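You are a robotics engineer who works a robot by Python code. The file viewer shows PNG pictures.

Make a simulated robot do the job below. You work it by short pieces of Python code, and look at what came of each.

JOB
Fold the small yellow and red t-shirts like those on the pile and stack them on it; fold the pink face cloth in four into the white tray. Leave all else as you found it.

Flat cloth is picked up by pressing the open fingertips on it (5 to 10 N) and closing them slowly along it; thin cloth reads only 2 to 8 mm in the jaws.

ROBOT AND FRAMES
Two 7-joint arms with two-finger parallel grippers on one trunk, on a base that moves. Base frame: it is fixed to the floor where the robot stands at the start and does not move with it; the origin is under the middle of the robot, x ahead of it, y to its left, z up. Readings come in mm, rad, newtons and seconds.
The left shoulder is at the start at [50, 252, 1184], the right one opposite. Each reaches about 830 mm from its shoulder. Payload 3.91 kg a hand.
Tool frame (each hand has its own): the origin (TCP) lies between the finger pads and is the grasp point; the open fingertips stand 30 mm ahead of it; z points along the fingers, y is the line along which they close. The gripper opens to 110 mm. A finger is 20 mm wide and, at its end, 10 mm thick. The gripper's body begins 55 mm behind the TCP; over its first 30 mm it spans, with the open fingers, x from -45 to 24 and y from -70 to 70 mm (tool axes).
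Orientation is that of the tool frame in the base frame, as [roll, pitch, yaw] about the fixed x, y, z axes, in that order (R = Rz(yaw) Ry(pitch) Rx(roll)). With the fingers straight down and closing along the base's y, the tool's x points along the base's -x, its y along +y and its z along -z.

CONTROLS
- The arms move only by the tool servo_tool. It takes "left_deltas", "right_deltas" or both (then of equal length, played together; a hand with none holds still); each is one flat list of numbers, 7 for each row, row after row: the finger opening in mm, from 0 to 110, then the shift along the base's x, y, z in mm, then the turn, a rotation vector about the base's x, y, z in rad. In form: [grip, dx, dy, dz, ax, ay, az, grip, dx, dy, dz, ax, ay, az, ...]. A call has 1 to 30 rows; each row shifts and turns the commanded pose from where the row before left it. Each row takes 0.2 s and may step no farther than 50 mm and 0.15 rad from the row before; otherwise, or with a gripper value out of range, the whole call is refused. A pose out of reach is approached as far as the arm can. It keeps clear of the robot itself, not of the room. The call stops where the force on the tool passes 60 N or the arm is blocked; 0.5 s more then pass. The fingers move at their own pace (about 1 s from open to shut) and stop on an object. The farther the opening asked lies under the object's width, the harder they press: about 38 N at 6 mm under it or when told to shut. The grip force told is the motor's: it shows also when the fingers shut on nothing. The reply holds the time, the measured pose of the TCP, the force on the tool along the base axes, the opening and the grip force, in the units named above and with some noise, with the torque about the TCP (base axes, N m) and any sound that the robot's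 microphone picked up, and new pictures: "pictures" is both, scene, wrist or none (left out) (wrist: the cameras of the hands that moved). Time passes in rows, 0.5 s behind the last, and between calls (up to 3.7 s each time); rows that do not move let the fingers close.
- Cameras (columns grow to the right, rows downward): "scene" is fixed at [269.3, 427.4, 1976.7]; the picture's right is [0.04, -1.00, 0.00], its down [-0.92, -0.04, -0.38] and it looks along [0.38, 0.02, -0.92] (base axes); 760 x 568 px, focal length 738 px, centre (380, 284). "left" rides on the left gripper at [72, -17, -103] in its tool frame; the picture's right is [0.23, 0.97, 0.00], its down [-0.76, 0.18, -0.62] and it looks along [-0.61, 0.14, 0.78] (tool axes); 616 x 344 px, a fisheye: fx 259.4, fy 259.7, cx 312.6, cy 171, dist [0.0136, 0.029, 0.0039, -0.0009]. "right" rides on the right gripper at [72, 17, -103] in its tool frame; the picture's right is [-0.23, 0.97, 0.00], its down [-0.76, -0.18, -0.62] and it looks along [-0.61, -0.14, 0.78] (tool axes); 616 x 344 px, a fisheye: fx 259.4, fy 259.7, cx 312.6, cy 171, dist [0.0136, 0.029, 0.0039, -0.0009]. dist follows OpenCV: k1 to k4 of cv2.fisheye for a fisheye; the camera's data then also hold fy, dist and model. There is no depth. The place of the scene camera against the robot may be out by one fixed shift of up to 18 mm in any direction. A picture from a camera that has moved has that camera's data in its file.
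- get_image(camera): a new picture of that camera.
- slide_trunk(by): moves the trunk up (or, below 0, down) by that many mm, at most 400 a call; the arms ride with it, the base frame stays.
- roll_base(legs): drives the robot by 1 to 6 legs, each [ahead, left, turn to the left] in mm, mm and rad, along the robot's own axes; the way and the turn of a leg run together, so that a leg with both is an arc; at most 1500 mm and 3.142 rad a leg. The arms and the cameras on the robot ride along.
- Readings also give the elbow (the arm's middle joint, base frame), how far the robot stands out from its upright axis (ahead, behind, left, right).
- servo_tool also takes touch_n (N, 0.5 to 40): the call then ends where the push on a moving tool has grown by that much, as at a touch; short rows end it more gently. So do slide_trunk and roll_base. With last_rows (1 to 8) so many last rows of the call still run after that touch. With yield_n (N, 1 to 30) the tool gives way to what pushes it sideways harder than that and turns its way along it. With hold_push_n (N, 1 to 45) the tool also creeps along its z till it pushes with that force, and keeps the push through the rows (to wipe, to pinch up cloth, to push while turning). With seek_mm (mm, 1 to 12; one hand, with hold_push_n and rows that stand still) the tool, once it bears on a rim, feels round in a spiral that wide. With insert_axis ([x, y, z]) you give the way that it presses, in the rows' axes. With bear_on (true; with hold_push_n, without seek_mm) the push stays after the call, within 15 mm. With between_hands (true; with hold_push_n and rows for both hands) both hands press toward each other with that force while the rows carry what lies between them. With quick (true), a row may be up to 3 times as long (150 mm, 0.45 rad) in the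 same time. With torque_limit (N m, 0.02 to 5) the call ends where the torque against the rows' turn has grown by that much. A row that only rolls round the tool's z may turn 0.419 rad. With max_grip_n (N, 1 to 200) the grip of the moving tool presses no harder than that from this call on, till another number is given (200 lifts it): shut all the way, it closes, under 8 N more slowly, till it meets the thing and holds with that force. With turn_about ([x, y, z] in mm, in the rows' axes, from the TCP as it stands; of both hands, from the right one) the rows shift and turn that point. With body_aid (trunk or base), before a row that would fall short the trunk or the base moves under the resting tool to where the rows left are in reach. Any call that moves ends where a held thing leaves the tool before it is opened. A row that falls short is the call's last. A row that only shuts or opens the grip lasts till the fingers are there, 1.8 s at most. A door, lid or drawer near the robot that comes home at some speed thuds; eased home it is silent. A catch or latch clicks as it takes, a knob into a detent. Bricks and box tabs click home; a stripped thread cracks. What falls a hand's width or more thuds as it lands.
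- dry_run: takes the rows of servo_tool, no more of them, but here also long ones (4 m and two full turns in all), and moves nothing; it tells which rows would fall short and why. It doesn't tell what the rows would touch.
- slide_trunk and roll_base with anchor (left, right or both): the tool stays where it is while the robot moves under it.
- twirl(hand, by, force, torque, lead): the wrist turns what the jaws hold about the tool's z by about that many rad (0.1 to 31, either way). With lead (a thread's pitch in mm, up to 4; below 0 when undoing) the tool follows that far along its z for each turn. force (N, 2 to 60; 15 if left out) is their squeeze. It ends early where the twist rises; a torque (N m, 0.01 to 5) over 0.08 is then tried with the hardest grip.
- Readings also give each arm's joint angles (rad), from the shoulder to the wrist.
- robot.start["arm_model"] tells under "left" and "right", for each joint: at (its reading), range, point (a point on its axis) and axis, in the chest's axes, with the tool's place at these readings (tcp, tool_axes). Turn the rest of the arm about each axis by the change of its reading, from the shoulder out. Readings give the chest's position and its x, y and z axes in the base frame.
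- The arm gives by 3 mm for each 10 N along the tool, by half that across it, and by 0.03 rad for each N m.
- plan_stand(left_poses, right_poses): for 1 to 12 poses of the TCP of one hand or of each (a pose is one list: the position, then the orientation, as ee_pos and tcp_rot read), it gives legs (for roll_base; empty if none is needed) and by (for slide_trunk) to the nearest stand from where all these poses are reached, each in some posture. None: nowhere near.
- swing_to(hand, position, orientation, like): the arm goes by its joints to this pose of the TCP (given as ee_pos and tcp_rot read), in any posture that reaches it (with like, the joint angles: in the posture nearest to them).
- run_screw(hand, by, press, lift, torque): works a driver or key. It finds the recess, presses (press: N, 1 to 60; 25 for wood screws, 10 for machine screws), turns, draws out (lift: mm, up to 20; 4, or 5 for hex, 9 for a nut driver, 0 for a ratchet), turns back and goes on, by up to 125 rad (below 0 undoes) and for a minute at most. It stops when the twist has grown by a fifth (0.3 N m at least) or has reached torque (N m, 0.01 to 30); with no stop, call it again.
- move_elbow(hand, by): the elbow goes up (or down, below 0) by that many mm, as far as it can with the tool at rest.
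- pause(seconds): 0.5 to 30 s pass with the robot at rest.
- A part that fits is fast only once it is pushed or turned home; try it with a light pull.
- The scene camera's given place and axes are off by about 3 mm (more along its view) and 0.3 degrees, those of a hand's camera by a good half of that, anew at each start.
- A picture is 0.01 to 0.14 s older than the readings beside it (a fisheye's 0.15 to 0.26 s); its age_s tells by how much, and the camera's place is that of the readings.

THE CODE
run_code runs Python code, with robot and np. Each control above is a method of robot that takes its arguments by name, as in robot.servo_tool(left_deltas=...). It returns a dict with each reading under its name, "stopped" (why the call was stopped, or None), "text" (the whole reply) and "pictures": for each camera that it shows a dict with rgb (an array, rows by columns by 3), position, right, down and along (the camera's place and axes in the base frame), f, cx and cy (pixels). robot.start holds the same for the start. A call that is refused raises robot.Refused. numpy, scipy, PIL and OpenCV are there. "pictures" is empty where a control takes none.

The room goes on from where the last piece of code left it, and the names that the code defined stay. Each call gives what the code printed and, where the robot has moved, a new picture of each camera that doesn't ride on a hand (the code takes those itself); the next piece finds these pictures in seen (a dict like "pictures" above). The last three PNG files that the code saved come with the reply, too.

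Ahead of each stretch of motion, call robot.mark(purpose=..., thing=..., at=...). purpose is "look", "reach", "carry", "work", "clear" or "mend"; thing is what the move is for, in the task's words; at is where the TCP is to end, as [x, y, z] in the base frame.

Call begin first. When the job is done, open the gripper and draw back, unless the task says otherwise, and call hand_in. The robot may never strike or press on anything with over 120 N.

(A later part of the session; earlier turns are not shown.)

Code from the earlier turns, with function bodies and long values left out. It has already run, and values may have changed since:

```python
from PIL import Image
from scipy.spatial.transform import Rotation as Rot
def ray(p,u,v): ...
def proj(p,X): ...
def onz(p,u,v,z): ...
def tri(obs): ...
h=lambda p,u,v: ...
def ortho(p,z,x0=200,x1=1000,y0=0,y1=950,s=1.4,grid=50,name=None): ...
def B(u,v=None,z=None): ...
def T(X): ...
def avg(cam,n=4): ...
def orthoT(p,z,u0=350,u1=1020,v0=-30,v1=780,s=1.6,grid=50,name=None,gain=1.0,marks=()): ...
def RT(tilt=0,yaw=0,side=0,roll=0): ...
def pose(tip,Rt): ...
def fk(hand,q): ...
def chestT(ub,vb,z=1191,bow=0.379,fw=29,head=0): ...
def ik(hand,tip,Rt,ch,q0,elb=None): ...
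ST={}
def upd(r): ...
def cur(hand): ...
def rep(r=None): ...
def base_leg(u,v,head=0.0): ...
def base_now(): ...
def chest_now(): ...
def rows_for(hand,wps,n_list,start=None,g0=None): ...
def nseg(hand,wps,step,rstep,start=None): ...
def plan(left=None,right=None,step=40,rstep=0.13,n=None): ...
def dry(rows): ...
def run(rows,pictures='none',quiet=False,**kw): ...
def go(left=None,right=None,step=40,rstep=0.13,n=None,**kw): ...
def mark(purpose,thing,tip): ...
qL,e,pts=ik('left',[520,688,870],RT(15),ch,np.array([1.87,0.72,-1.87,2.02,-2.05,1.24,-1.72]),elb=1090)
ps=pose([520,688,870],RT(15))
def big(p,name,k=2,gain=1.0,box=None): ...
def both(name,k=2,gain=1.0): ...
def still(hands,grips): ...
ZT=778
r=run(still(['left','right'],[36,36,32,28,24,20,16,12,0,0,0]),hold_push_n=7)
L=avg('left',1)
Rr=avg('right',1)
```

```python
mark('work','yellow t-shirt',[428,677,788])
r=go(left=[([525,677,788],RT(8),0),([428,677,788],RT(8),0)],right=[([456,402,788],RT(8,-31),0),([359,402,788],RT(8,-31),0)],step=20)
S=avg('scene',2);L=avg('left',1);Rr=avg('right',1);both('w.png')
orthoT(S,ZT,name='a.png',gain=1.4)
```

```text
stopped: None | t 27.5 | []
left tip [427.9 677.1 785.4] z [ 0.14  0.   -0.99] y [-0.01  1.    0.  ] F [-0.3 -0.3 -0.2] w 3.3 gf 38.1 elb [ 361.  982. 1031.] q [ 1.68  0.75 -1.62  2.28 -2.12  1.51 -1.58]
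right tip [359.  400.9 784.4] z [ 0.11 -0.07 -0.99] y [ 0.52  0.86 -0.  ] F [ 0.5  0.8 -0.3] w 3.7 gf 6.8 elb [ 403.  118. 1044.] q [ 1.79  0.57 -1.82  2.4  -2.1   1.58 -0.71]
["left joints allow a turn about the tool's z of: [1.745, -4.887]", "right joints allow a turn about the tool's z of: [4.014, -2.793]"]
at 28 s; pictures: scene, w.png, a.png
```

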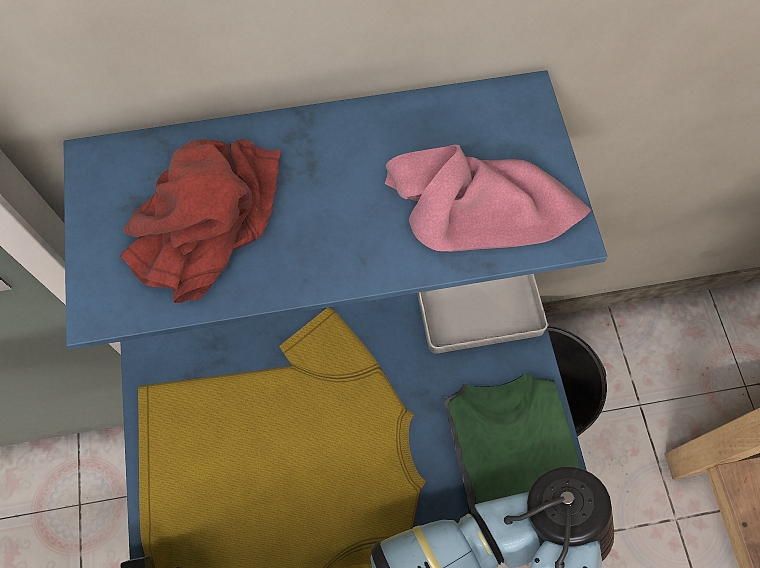

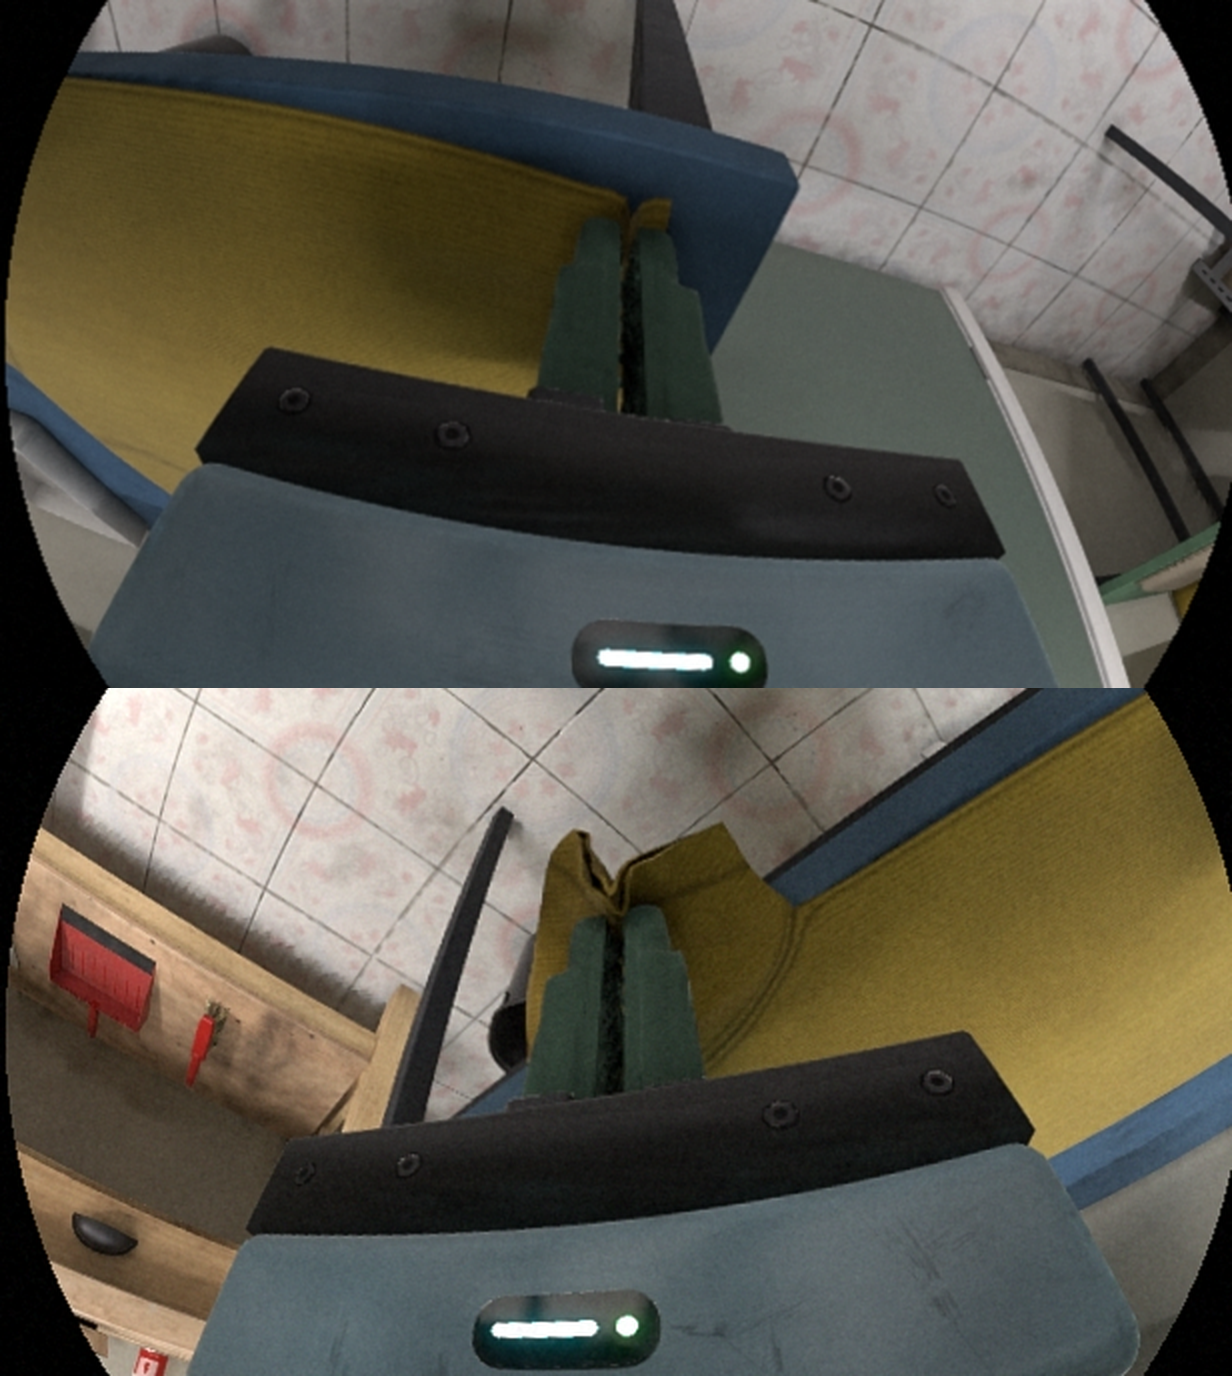

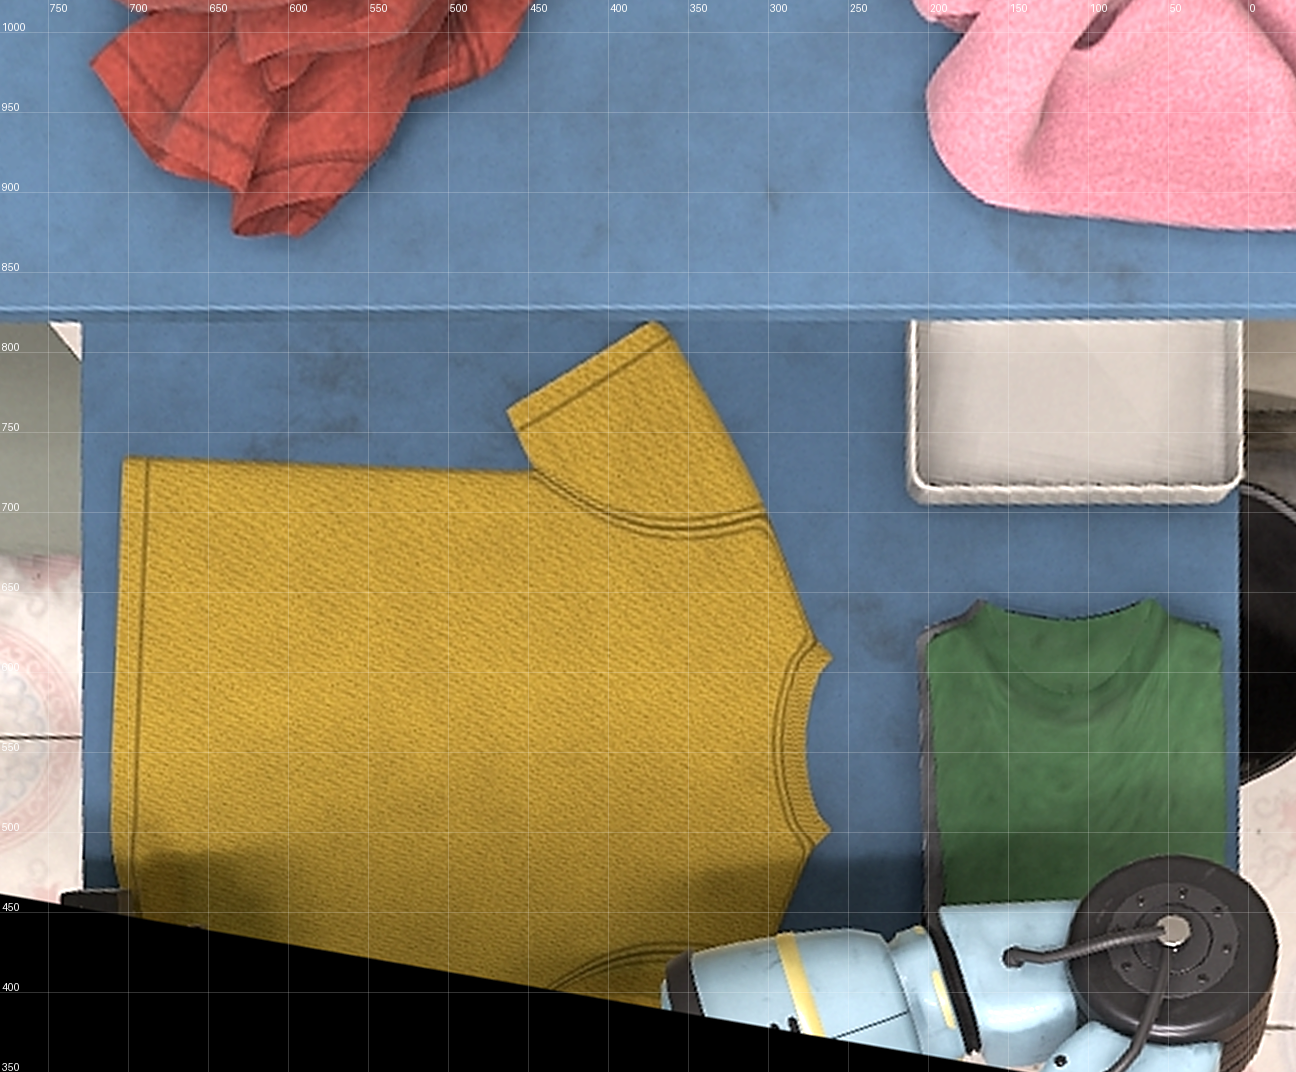

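```python
SH=(np.array([700,-5,1082]),np.array([1005,705,1112]))
def dbox(p,box=SH): return np.linalg.norm(np.maximum(0,np.maximum(box[0]-p,p-box[1])),axis=-1)
def clear(hand,wps,verbose=False):
    ch=chest_now(); q=np.array(ST[hand+'_joint angles']); out=[]; p0,Ra=cur(hand)
    for p1,R1,g in wps:
        p1=p0 if p1 is None else np.array(p1,float); R1=Ra if R1 is None else R1
        for s in ([1] if np.linalg.norm(p1-p0)<60 else [.33,.66,1]):
            p=p0+(p1-p0)*s; R=Rot.from_rotvec(Rot.from_matrix(R1@Ra.T).as_rotvec()*s).as_matrix()@Ra
            q,e,pts=ik(hand,p,R,ch,q)
            fa=pts[3]+np.linspace(0,1,8)[:,None]*(pts[5]-pts[3])
            body=np.array([p+R@np.array([x,y,z]) for x in(-50,30) for y in(-72,72) for z in(-85,-150)]+[p+R@np.array([95,0,-135]),p])
            c=min((dbox(fa)-62).min(),dbox(body).min())
            out.append((c,e))
            if verbose: print(p.round(),'clr',round(c),'err',round(e,1),q,'elb',pts[3].round())
        p0,Ra=p1,R1
    out=np.array(out); print(hand,'shelf clearance',out[:,0].min().round(),'ik err',out[:,1].max().round(1))
def arc(p0,p1,hgt,Rfun,n=10,g=0):
    p0=np.array(p0,float);p1=np.array(p1,float);w=[]
    for i in range(1,n+1):
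        ph=np.pi*i/n; s=(1-np.cos(ph))/2
        w.append((p0+(p1-p0)*s+[0,0,hgt*np.sin(ph)],Rfun(i/n),g))
    return w
lw=arc([428,677,786],[533,677,793],38,lambda s:RT(8-38*s),12)
rw=arc([359,402,786],[592,402,795],88,lambda s:RT(8-23*s,-31+62*s),12)
clear('left',lw);clear('right',rw)
rows=plan(lw,rw,step=40); d=dry(rows)
if 'every row' in d['text']:
    mark('work','yellow t-shirt',[592,402,795])
    r=run(rows)
    S=avg('scene',2);L=avg('left',1);Rr=avg('right',1);both('w.png',gain=1.3)
    orthoT(S,ZT,name='a.png',gain=1.4,u1=850)
```

```text
left shelf clearance 46.0 ik err 0.0
right shelf clearance 22.0 ik err 0.0
dry(12 rows): every row is in reach
stopped: None | t 30.5 | []
left tip [532.6 677.2 793. ] z [-0.5   0.   -0.87] y [ 0.01  1.   -0.  ] F [-0.  -0.2  0.9] w 3.3 gf 38.1 elb [ 418.  883. 1035.] q [ 1.74  0.41 -1.51  1.24 -1.43  1.78 -2.3 ]
right tip [592.  402.3 794.9] z [-0.22 -0.14 -0.97] y [-0.52  0.86 -0.  ] F [-0.3  0.4  0.7] w 3.3 gf 6.6 elb [ 442.  207. 1075.] q [ 1.9   0.29 -1.7   1.22 -1.55  1.6  -2.75]
["left joints allow a turn about the tool's z of: [0.698, -5.411]", "right joints allow a turn about the tool's z of: [5.76, -0.175]"]
at 31 s; pictures: scene, w.png, a.png
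```

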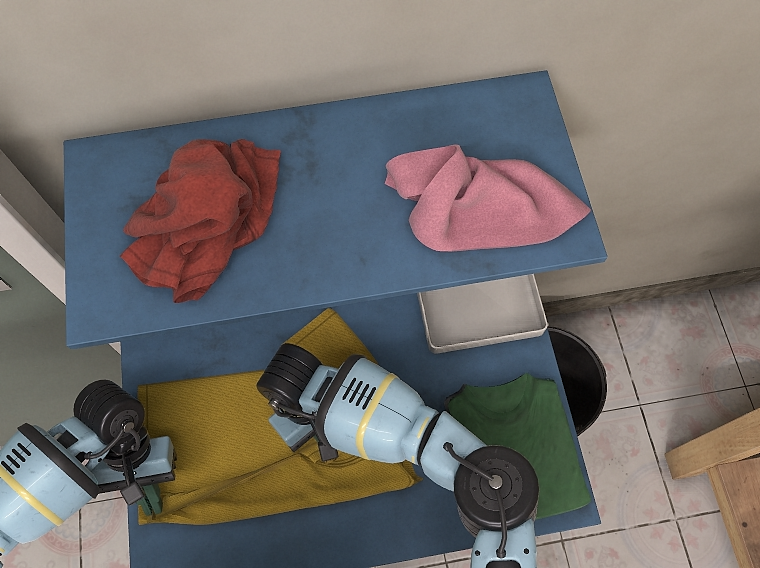

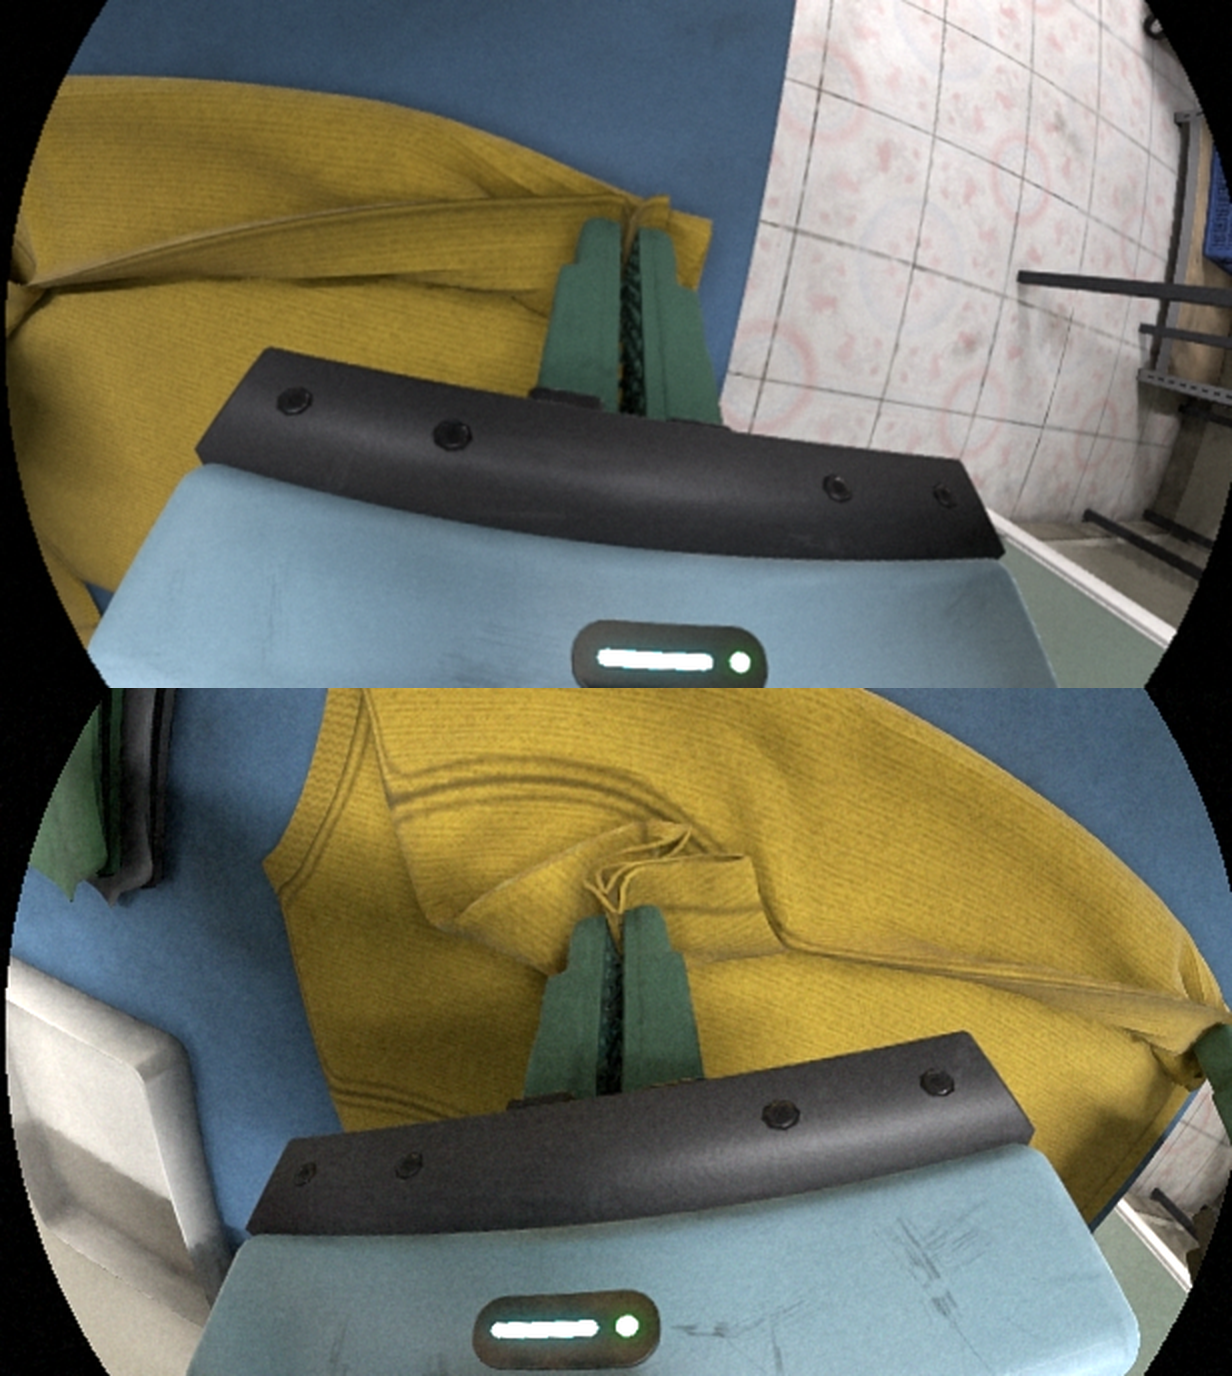

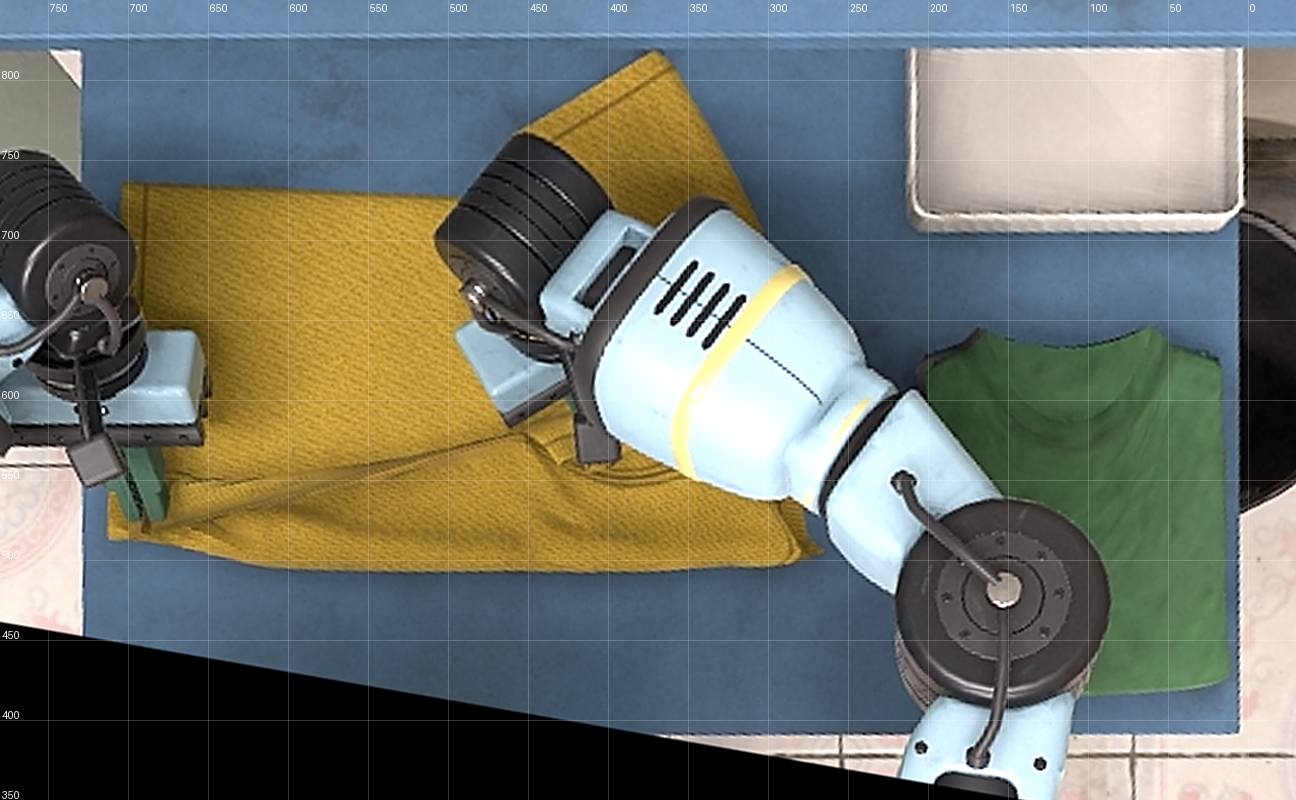

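```python
lw=[([520,679,803],RT(-33),0),([507,681,800],RT(-36),0)]
rw=[([575,402,815],RT(-20,31),0),([556,402,808],RT(-25,31),0)]
clear('left',lw);clear('right',rw)
rows=plan(lw,rw,step=10); d=dry(rows)
if 'every row' in d['text']:
    mark('work','yellow t-shirt',[556,402,808])
    r=run(rows)
    S=avg('scene',2);L=avg('left',1);Rr=avg('right',1);both('w.png',gain=1.3)
    orthoT(S,ZT,name='a.png',gain=1.4,u1=850)
```

```text
left shelf clearance 50.0 ik err 0.0
right shelf clearance 23.0 ik err 0.0
dry(6 rows): every row is in reach
stopped: None | t 32.4 | []
left tip [507.3 680.9 799.7] z [-0.59 -0.   -0.81] y [-0.01  1.    0.  ] F [ 0.6 -0.7 -0.2] w 3.3 gf 38.3 elb [ 418.  889. 1039.] q [ 1.76  0.43 -1.55  1.27 -1.32  1.81 -2.26]
right tip [556.2 402.  807.7] z [-0.36 -0.21 -0.91] y [-0.51  0.86  0.  ] F [-0.2  0.1  0.8] w 3.3 gf 5.9 elb [ 444.  216. 1076.] q [ 1.9   0.27 -1.71  1.22 -1.46  1.74 -2.7 ]
["left joints allow a turn about the tool's z of: [0.698, -5.585]", "right joints allow a turn about the tool's z of: [5.76, -0.175]"]
at 33 s; pictures: scene, w.png, a.png
```

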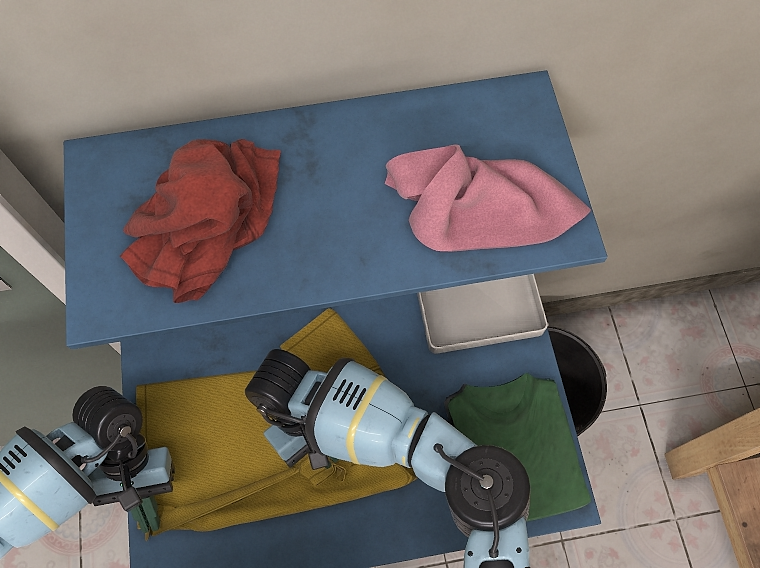

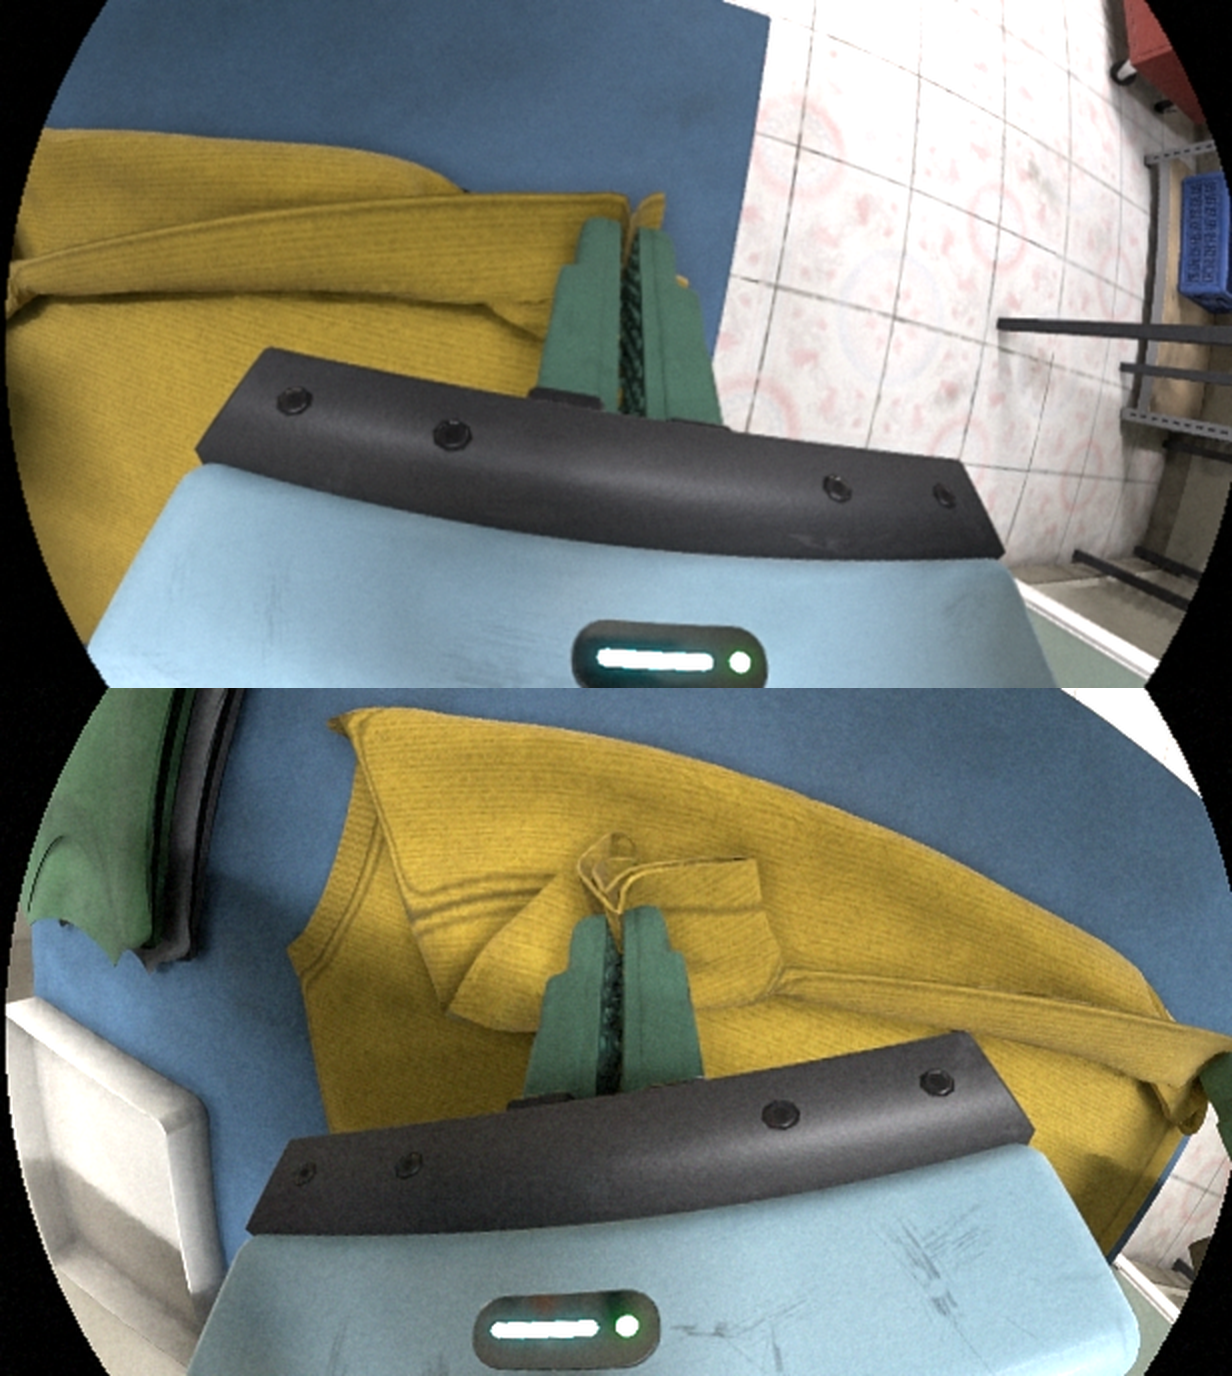

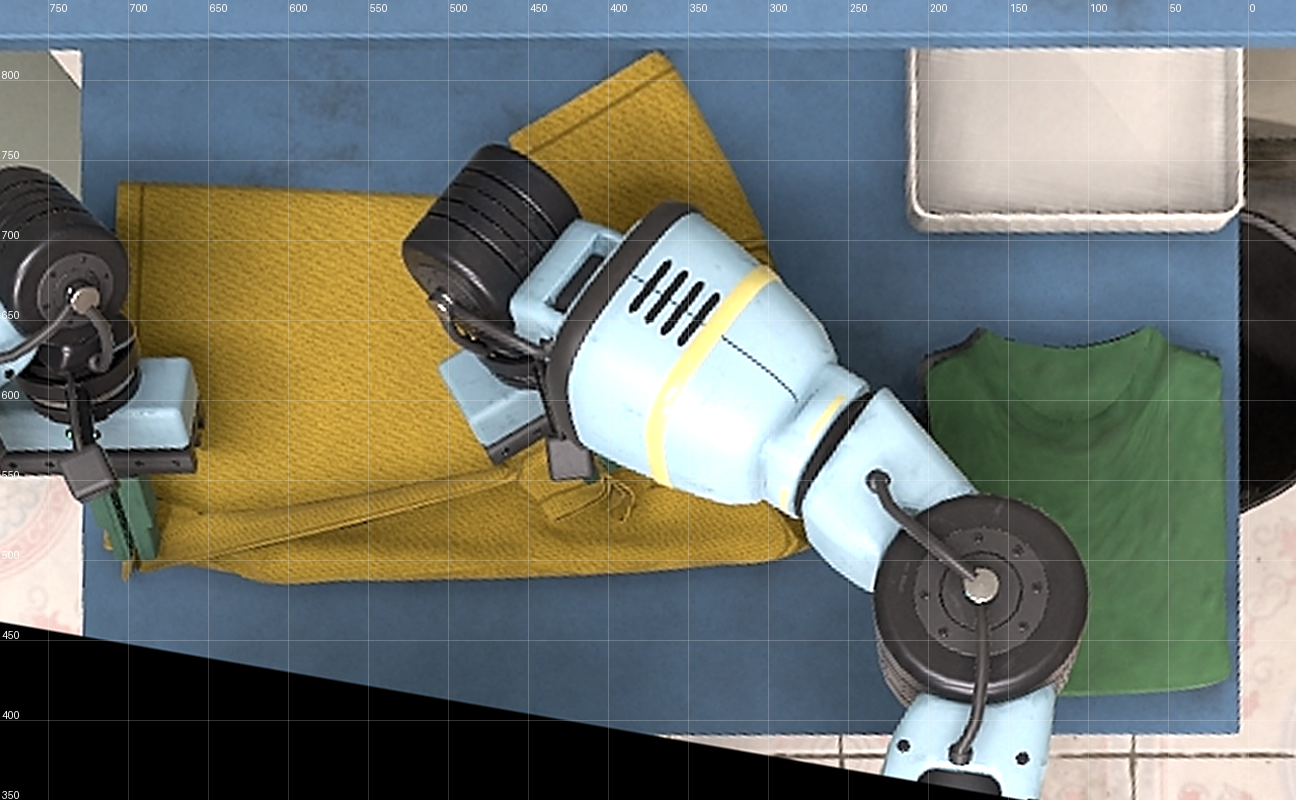

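```python
lw=[([485,679,818],RT(-22),0),([460,678,815],RT(-10),0),([438,677,800],RT(0),0),([426,677,783],RT(6),0)]
rw=[([500,402,858],RT(-14,15),0),([450,402,868],RT(-4,0),0),([400,402,845],RT(3,-15),0),([372,402,815],RT(6,-25),0)]
rows=plan(lw,rw,step=22); d=dry(rows)
mark('mend','yellow t-shirt',[426,677,783])
r=run(rows,quiet=True)
r=go(left=[([426,677,783],RT(6),36)],n=[3],quiet=True)
r=go(left=[([426,677,805],RT(3,10),36),([430,680,815],RT(0,90),28)],step=15)
S=avg('scene',2);L=avg('left',2);Rr=avg('right',1);both('w.png',gain=1.3)
orthoT(S,ZT,name='a.png',gain=1.4,u1=850)
orthoT(L,ZT+2,name='b.png',u0=350,u1=600,v0=550,v1=780,s=4,gain=1.3,grid=20)
```

```text
dry(13 rows): every row is in reach
["left joints allow a turn about the tool's z of: [1.745, -4.887]", "right joints allow a turn about the tool's z of: [4.014, -2.269]"]
["left joints allow a turn about the tool's z of: [1.745, -4.887]"]
stopped: None | t 39.4 | []
left tip [430.3 679.6 813.9] z [ 0.    0.01 -1.  ] y [-1. -0. -0.] F [-0.1  0.2 -0.5] w 28.5 gf 0.1 elb [ 361.  979. 1025.] q [ 1.63  0.73 -1.44  2.21 -1.91  1.64 -0.13]
right tip [372.2 402.6 815.2] z [ 0.1  -0.04 -0.99] y [0.42 0.91 0.  ] F [ 0.1  0.1 -0.1] w 3.3 gf 6.3 elb [ 405.  110. 1073.] q [ 1.88  0.6  -1.78  2.4  -1.98  1.54 -0.86]
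["left joints allow a turn about the tool's z of: [2.967, -3.316]"]
at 39 s; pictures: scene, w.png, a.png, b.png
```

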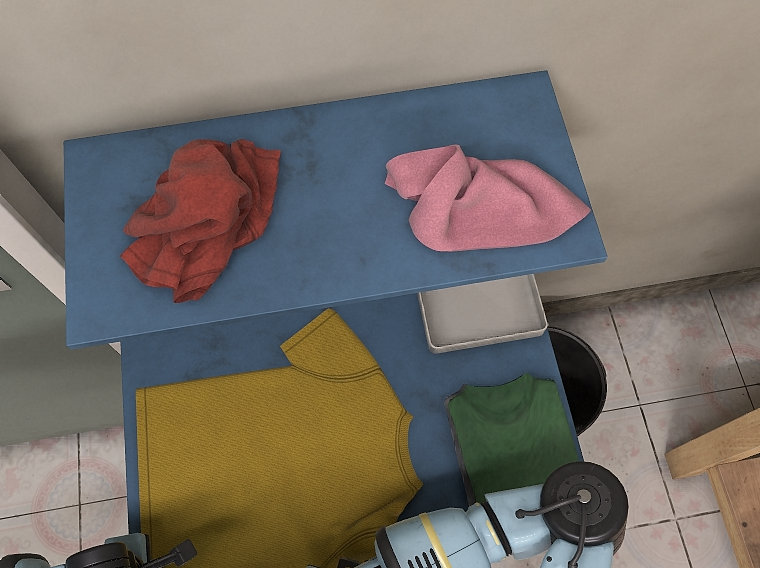

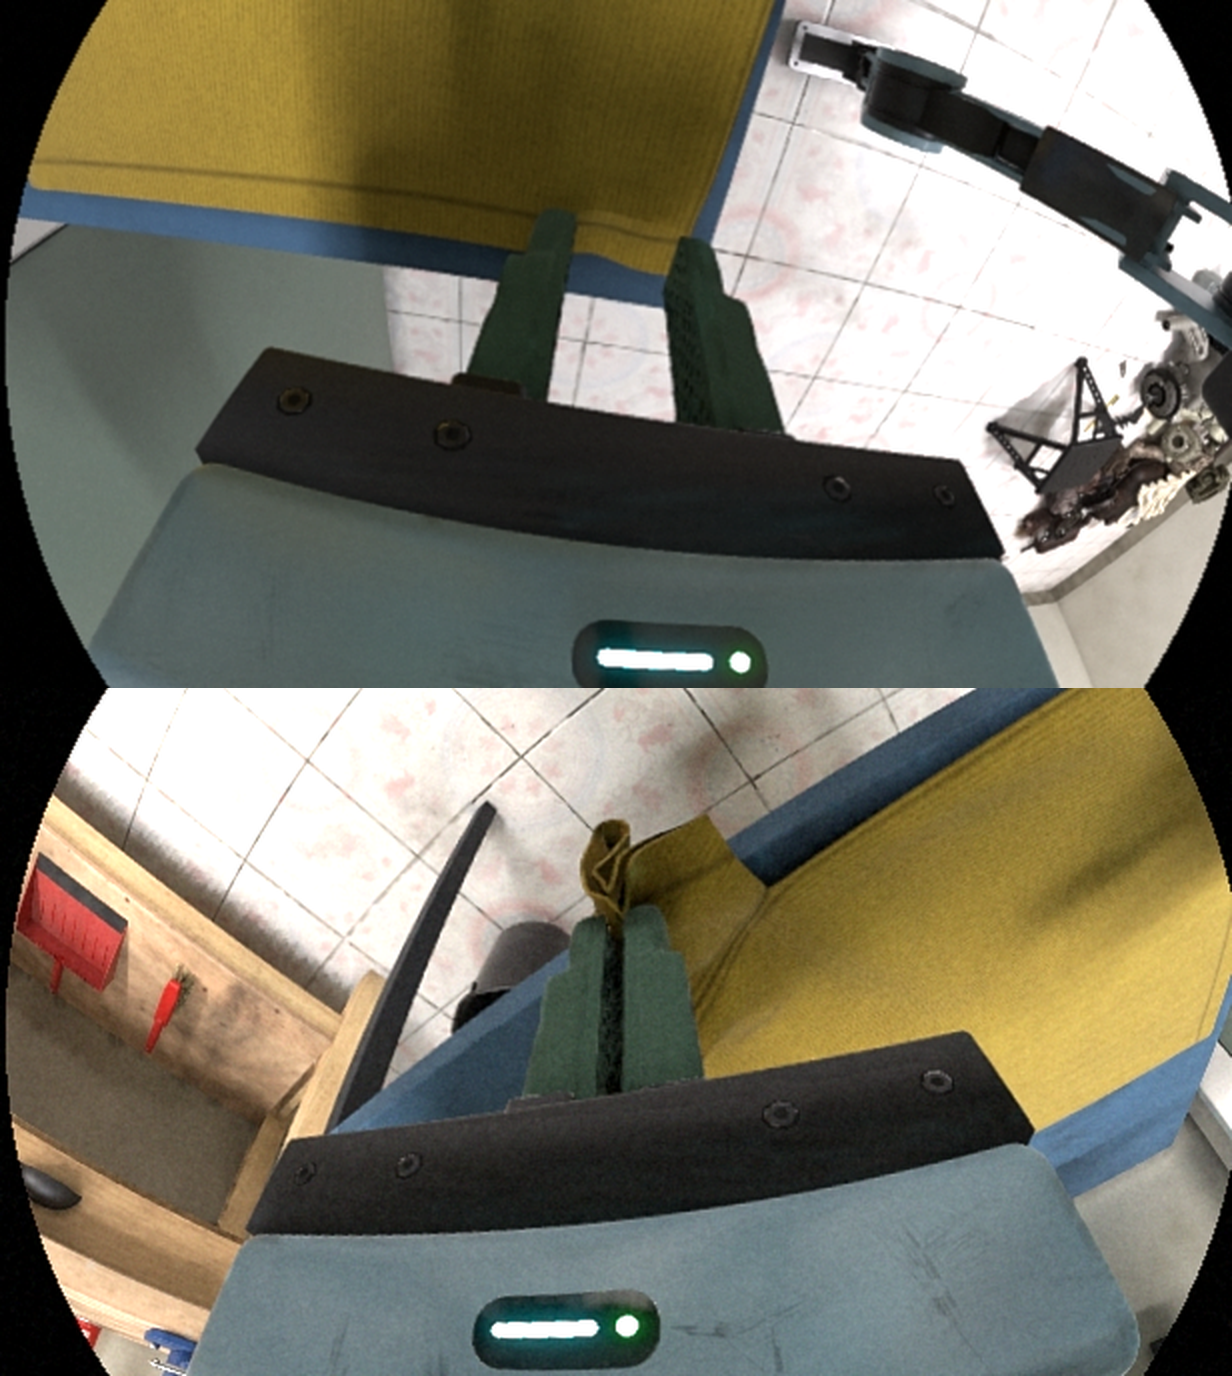

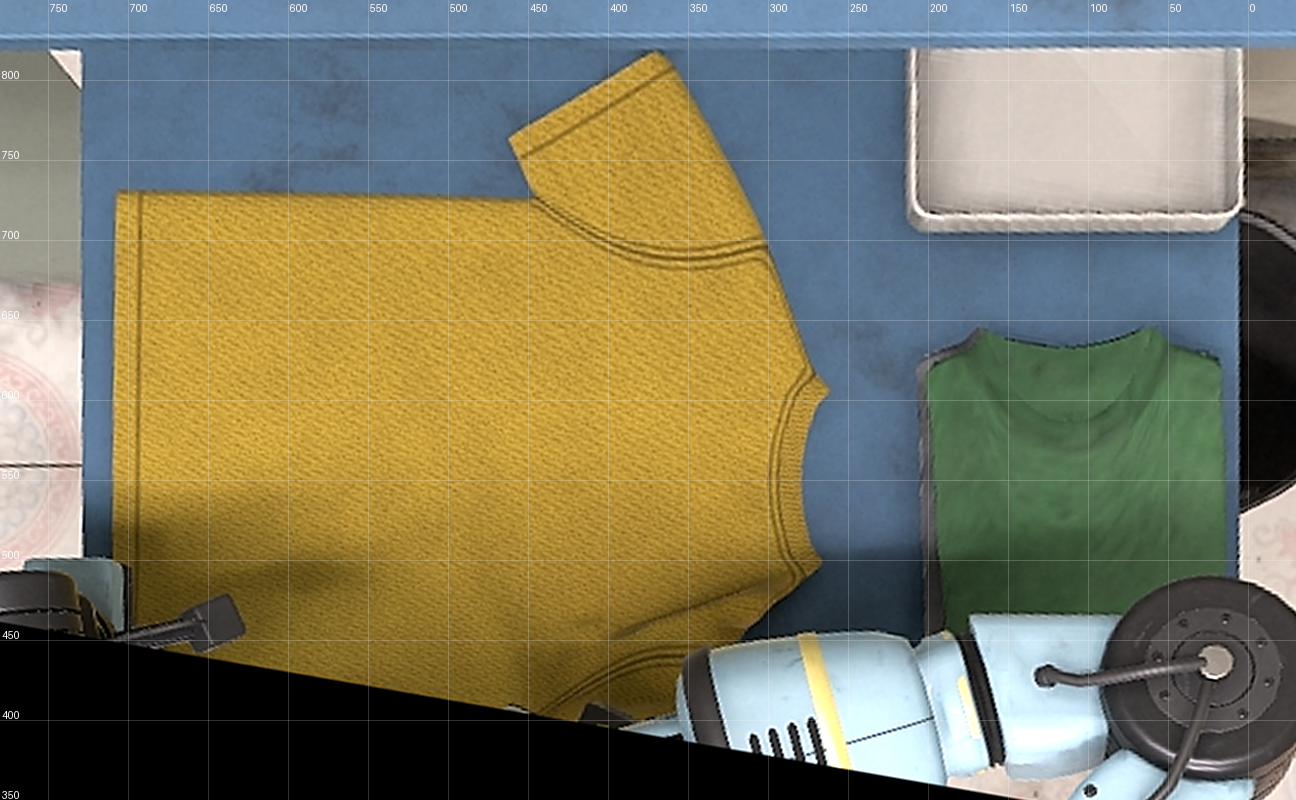

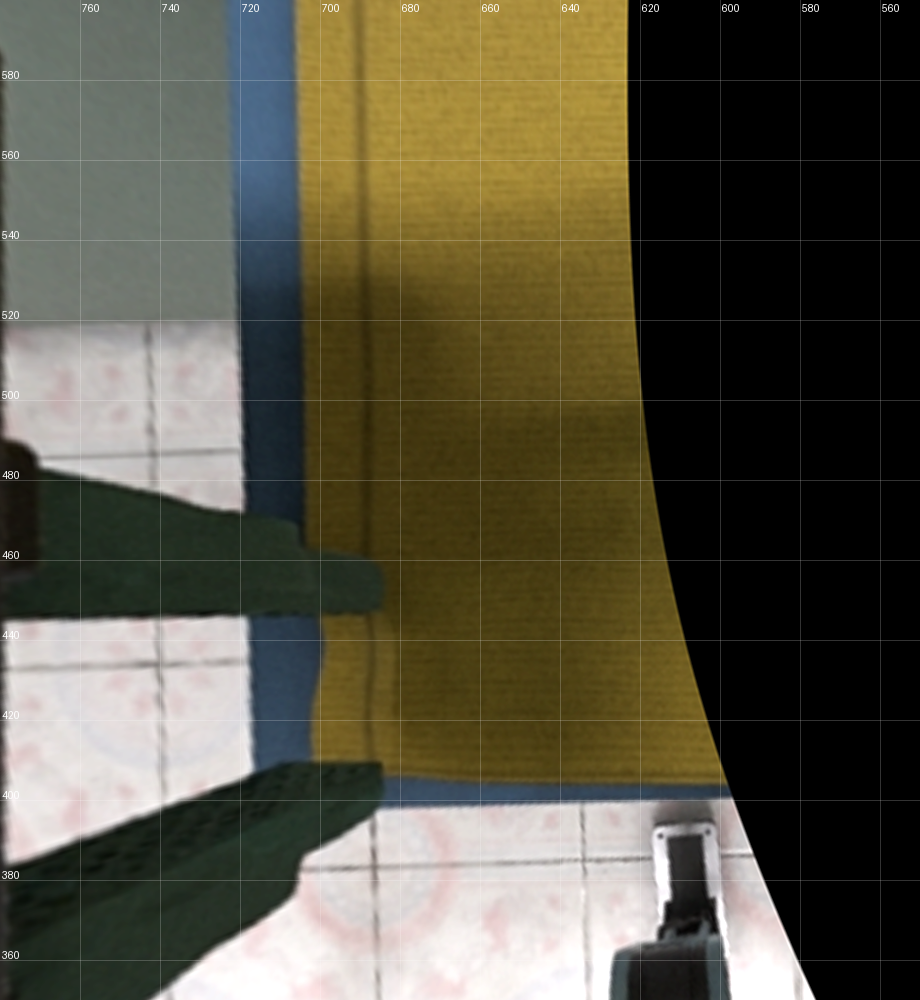

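```python
def pinch(hands,w,push=7,shift=None,pre=5,quiet=False):
    """press, then close slowly; shift[hand]: direction in which the hand follows so that one finger stays put"""
    ws=[w]*pre+[x for x in np.arange(w-4,11,-4)]+[0,0]
    rows={}
    for h_ in hands:
        prev=w; rs=[]
        for g in ws:
            ge=max(g,4); d=np.zeros(3) if not shift or h_ not in shift else np.array(shift[h_],float)*(prev-ge)/2
            if np.linalg.norm(d)<1e-6 and g!=prev and g>0: d=np.array([0,0,-0.05])
            rs.append([float(g)]+list(B(d))+[0,0,0]); prev=ge
        rows[h_]=rs
    return run(rows,hold_push_n=push,quiet=quiet)
mark('reach','yellow t-shirt',[425,689,780])
r=go(left=[([425,689,784],RT(0,90),28)],quiet=True)
r=pinch(['left'],28,shift={'left':[1,0,0]})
L=avg('left',1);big(L,'w.png',gain=1.3)
```

```text
["left joints allow a turn about the tool's z of: [2.967, -3.316]"]
stopped: None | t 42.6 | []
left tip [436.5 688.4 779.9] z [-0.01  0.   -1.  ] y [-1.    0.    0.01] F [-2.2  0.1  7.3] w 3.3 gf 8.6 elb [ 350.  984. 1012.] q [ 1.57  0.75 -1.46  2.15 -1.98  1.57 -0.2 ]
right tip [371.8 402.5 815.4] z [ 0.1  -0.04 -0.99] y [0.42 0.91 0.  ] F [ 0.2  0.3 -0.2] w 3.3 gf 6.8 elb [ 405.  110. 1073.] q [ 1.88  0.6  -1.78  2.4  -1.98  1.54 -0.86]
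["left joints allow a turn about the tool's z of: [2.967, -3.491]"]
at 43 s; pictures: scene, w.png
```

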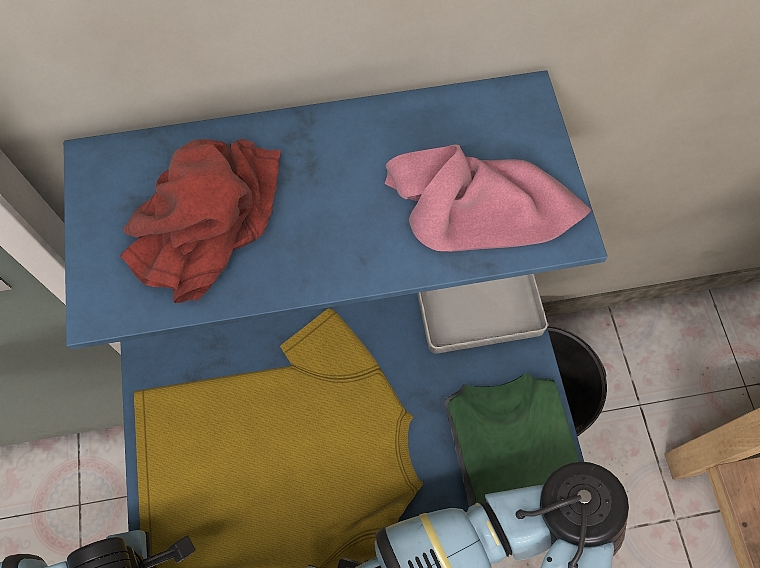

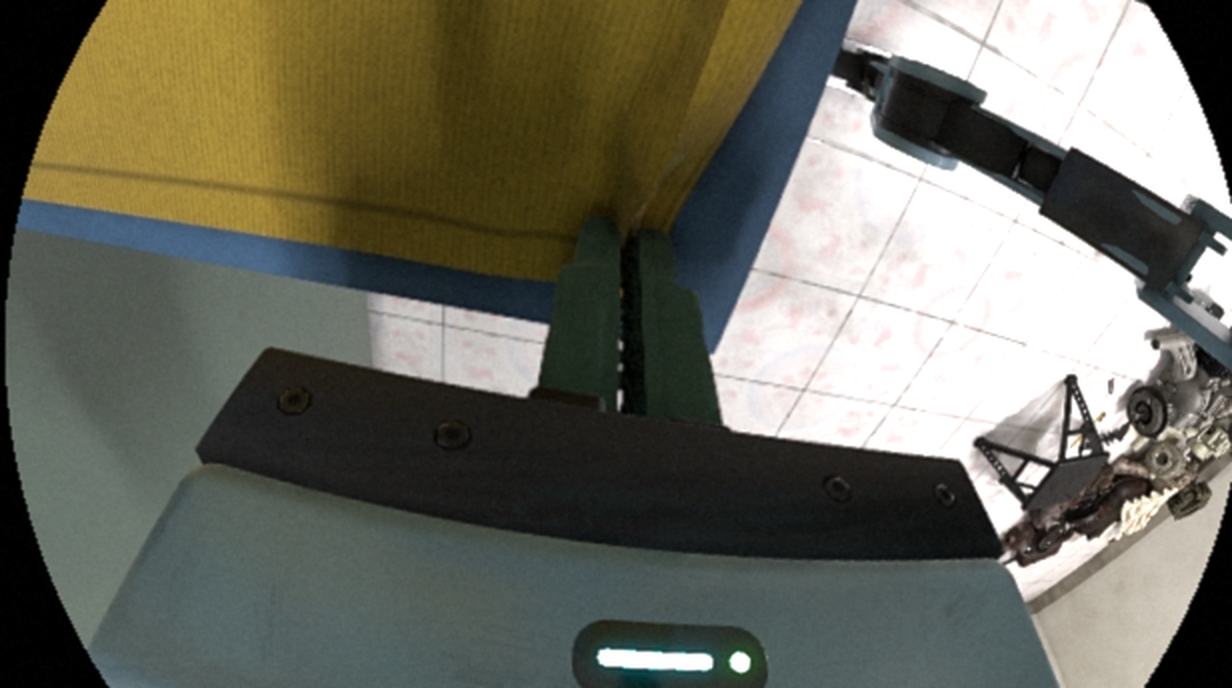

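```python
def RW(tilt=0,yaw=0,side=0):
    return Rot.from_euler('x',side,degrees=True).as_matrix()@Rot.from_euler('y',-tilt,degrees=True).as_matrix()@RT(0,yaw)
lw=arc([437,688,783],[506,690,792],24,lambda s:RW(-32*s,90),12)
rw=arc([372,402,815],[538,402,822],48,lambda s:RT(6-36*s,-25+50*s),12)
clear('left',lw);clear('right',rw)
rows=plan(lw,rw,step=40); d=dry(rows)
if 'every row' in d['text']:
    mark('work','yellow t-shirt',[538,402,822])
    r=run(rows)
    S=avg('scene',2);L=avg('left',1);Rr=avg('right',1);both('w.png',gain=1.3)
    orthoT(S,ZT,name='a.png',gain=1.4,u1=850)
```

```text
left shelf clearance 65.0 ik err 0.0
right shelf clearance 26.0 ik err 0.0
dry(12 rows): every row is in reach
stopped: None | t 45.6 | []
left tip [506.3 689.7 789.4] z [-0.52 -0.   -0.85] y [-0.85  0.    0.52] F [ 0.1 -0.3 -0.1] w 3.0 gf 7.7 elb [ 406.  906. 1025.] q [ 1.7   0.48 -1.47  1.36 -1.44  1.79 -0.67]
right tip [538.2 401.5 821.7] z [-0.46 -0.21 -0.86] y [-0.42  0.91  0.  ] F [-0.1 -0.3  0.7] w 3.3 gf 5.9 elb [ 444.  218. 1078.] q [ 1.91  0.26 -1.71  1.21 -1.38  1.82 -2.6 ]
["left joints allow a turn about the tool's z of: [2.269, -3.665]", "right joints allow a turn about the tool's z of: [5.76, -0.349]"]
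at 46 s; pictures: scene, w.png, a.png
```

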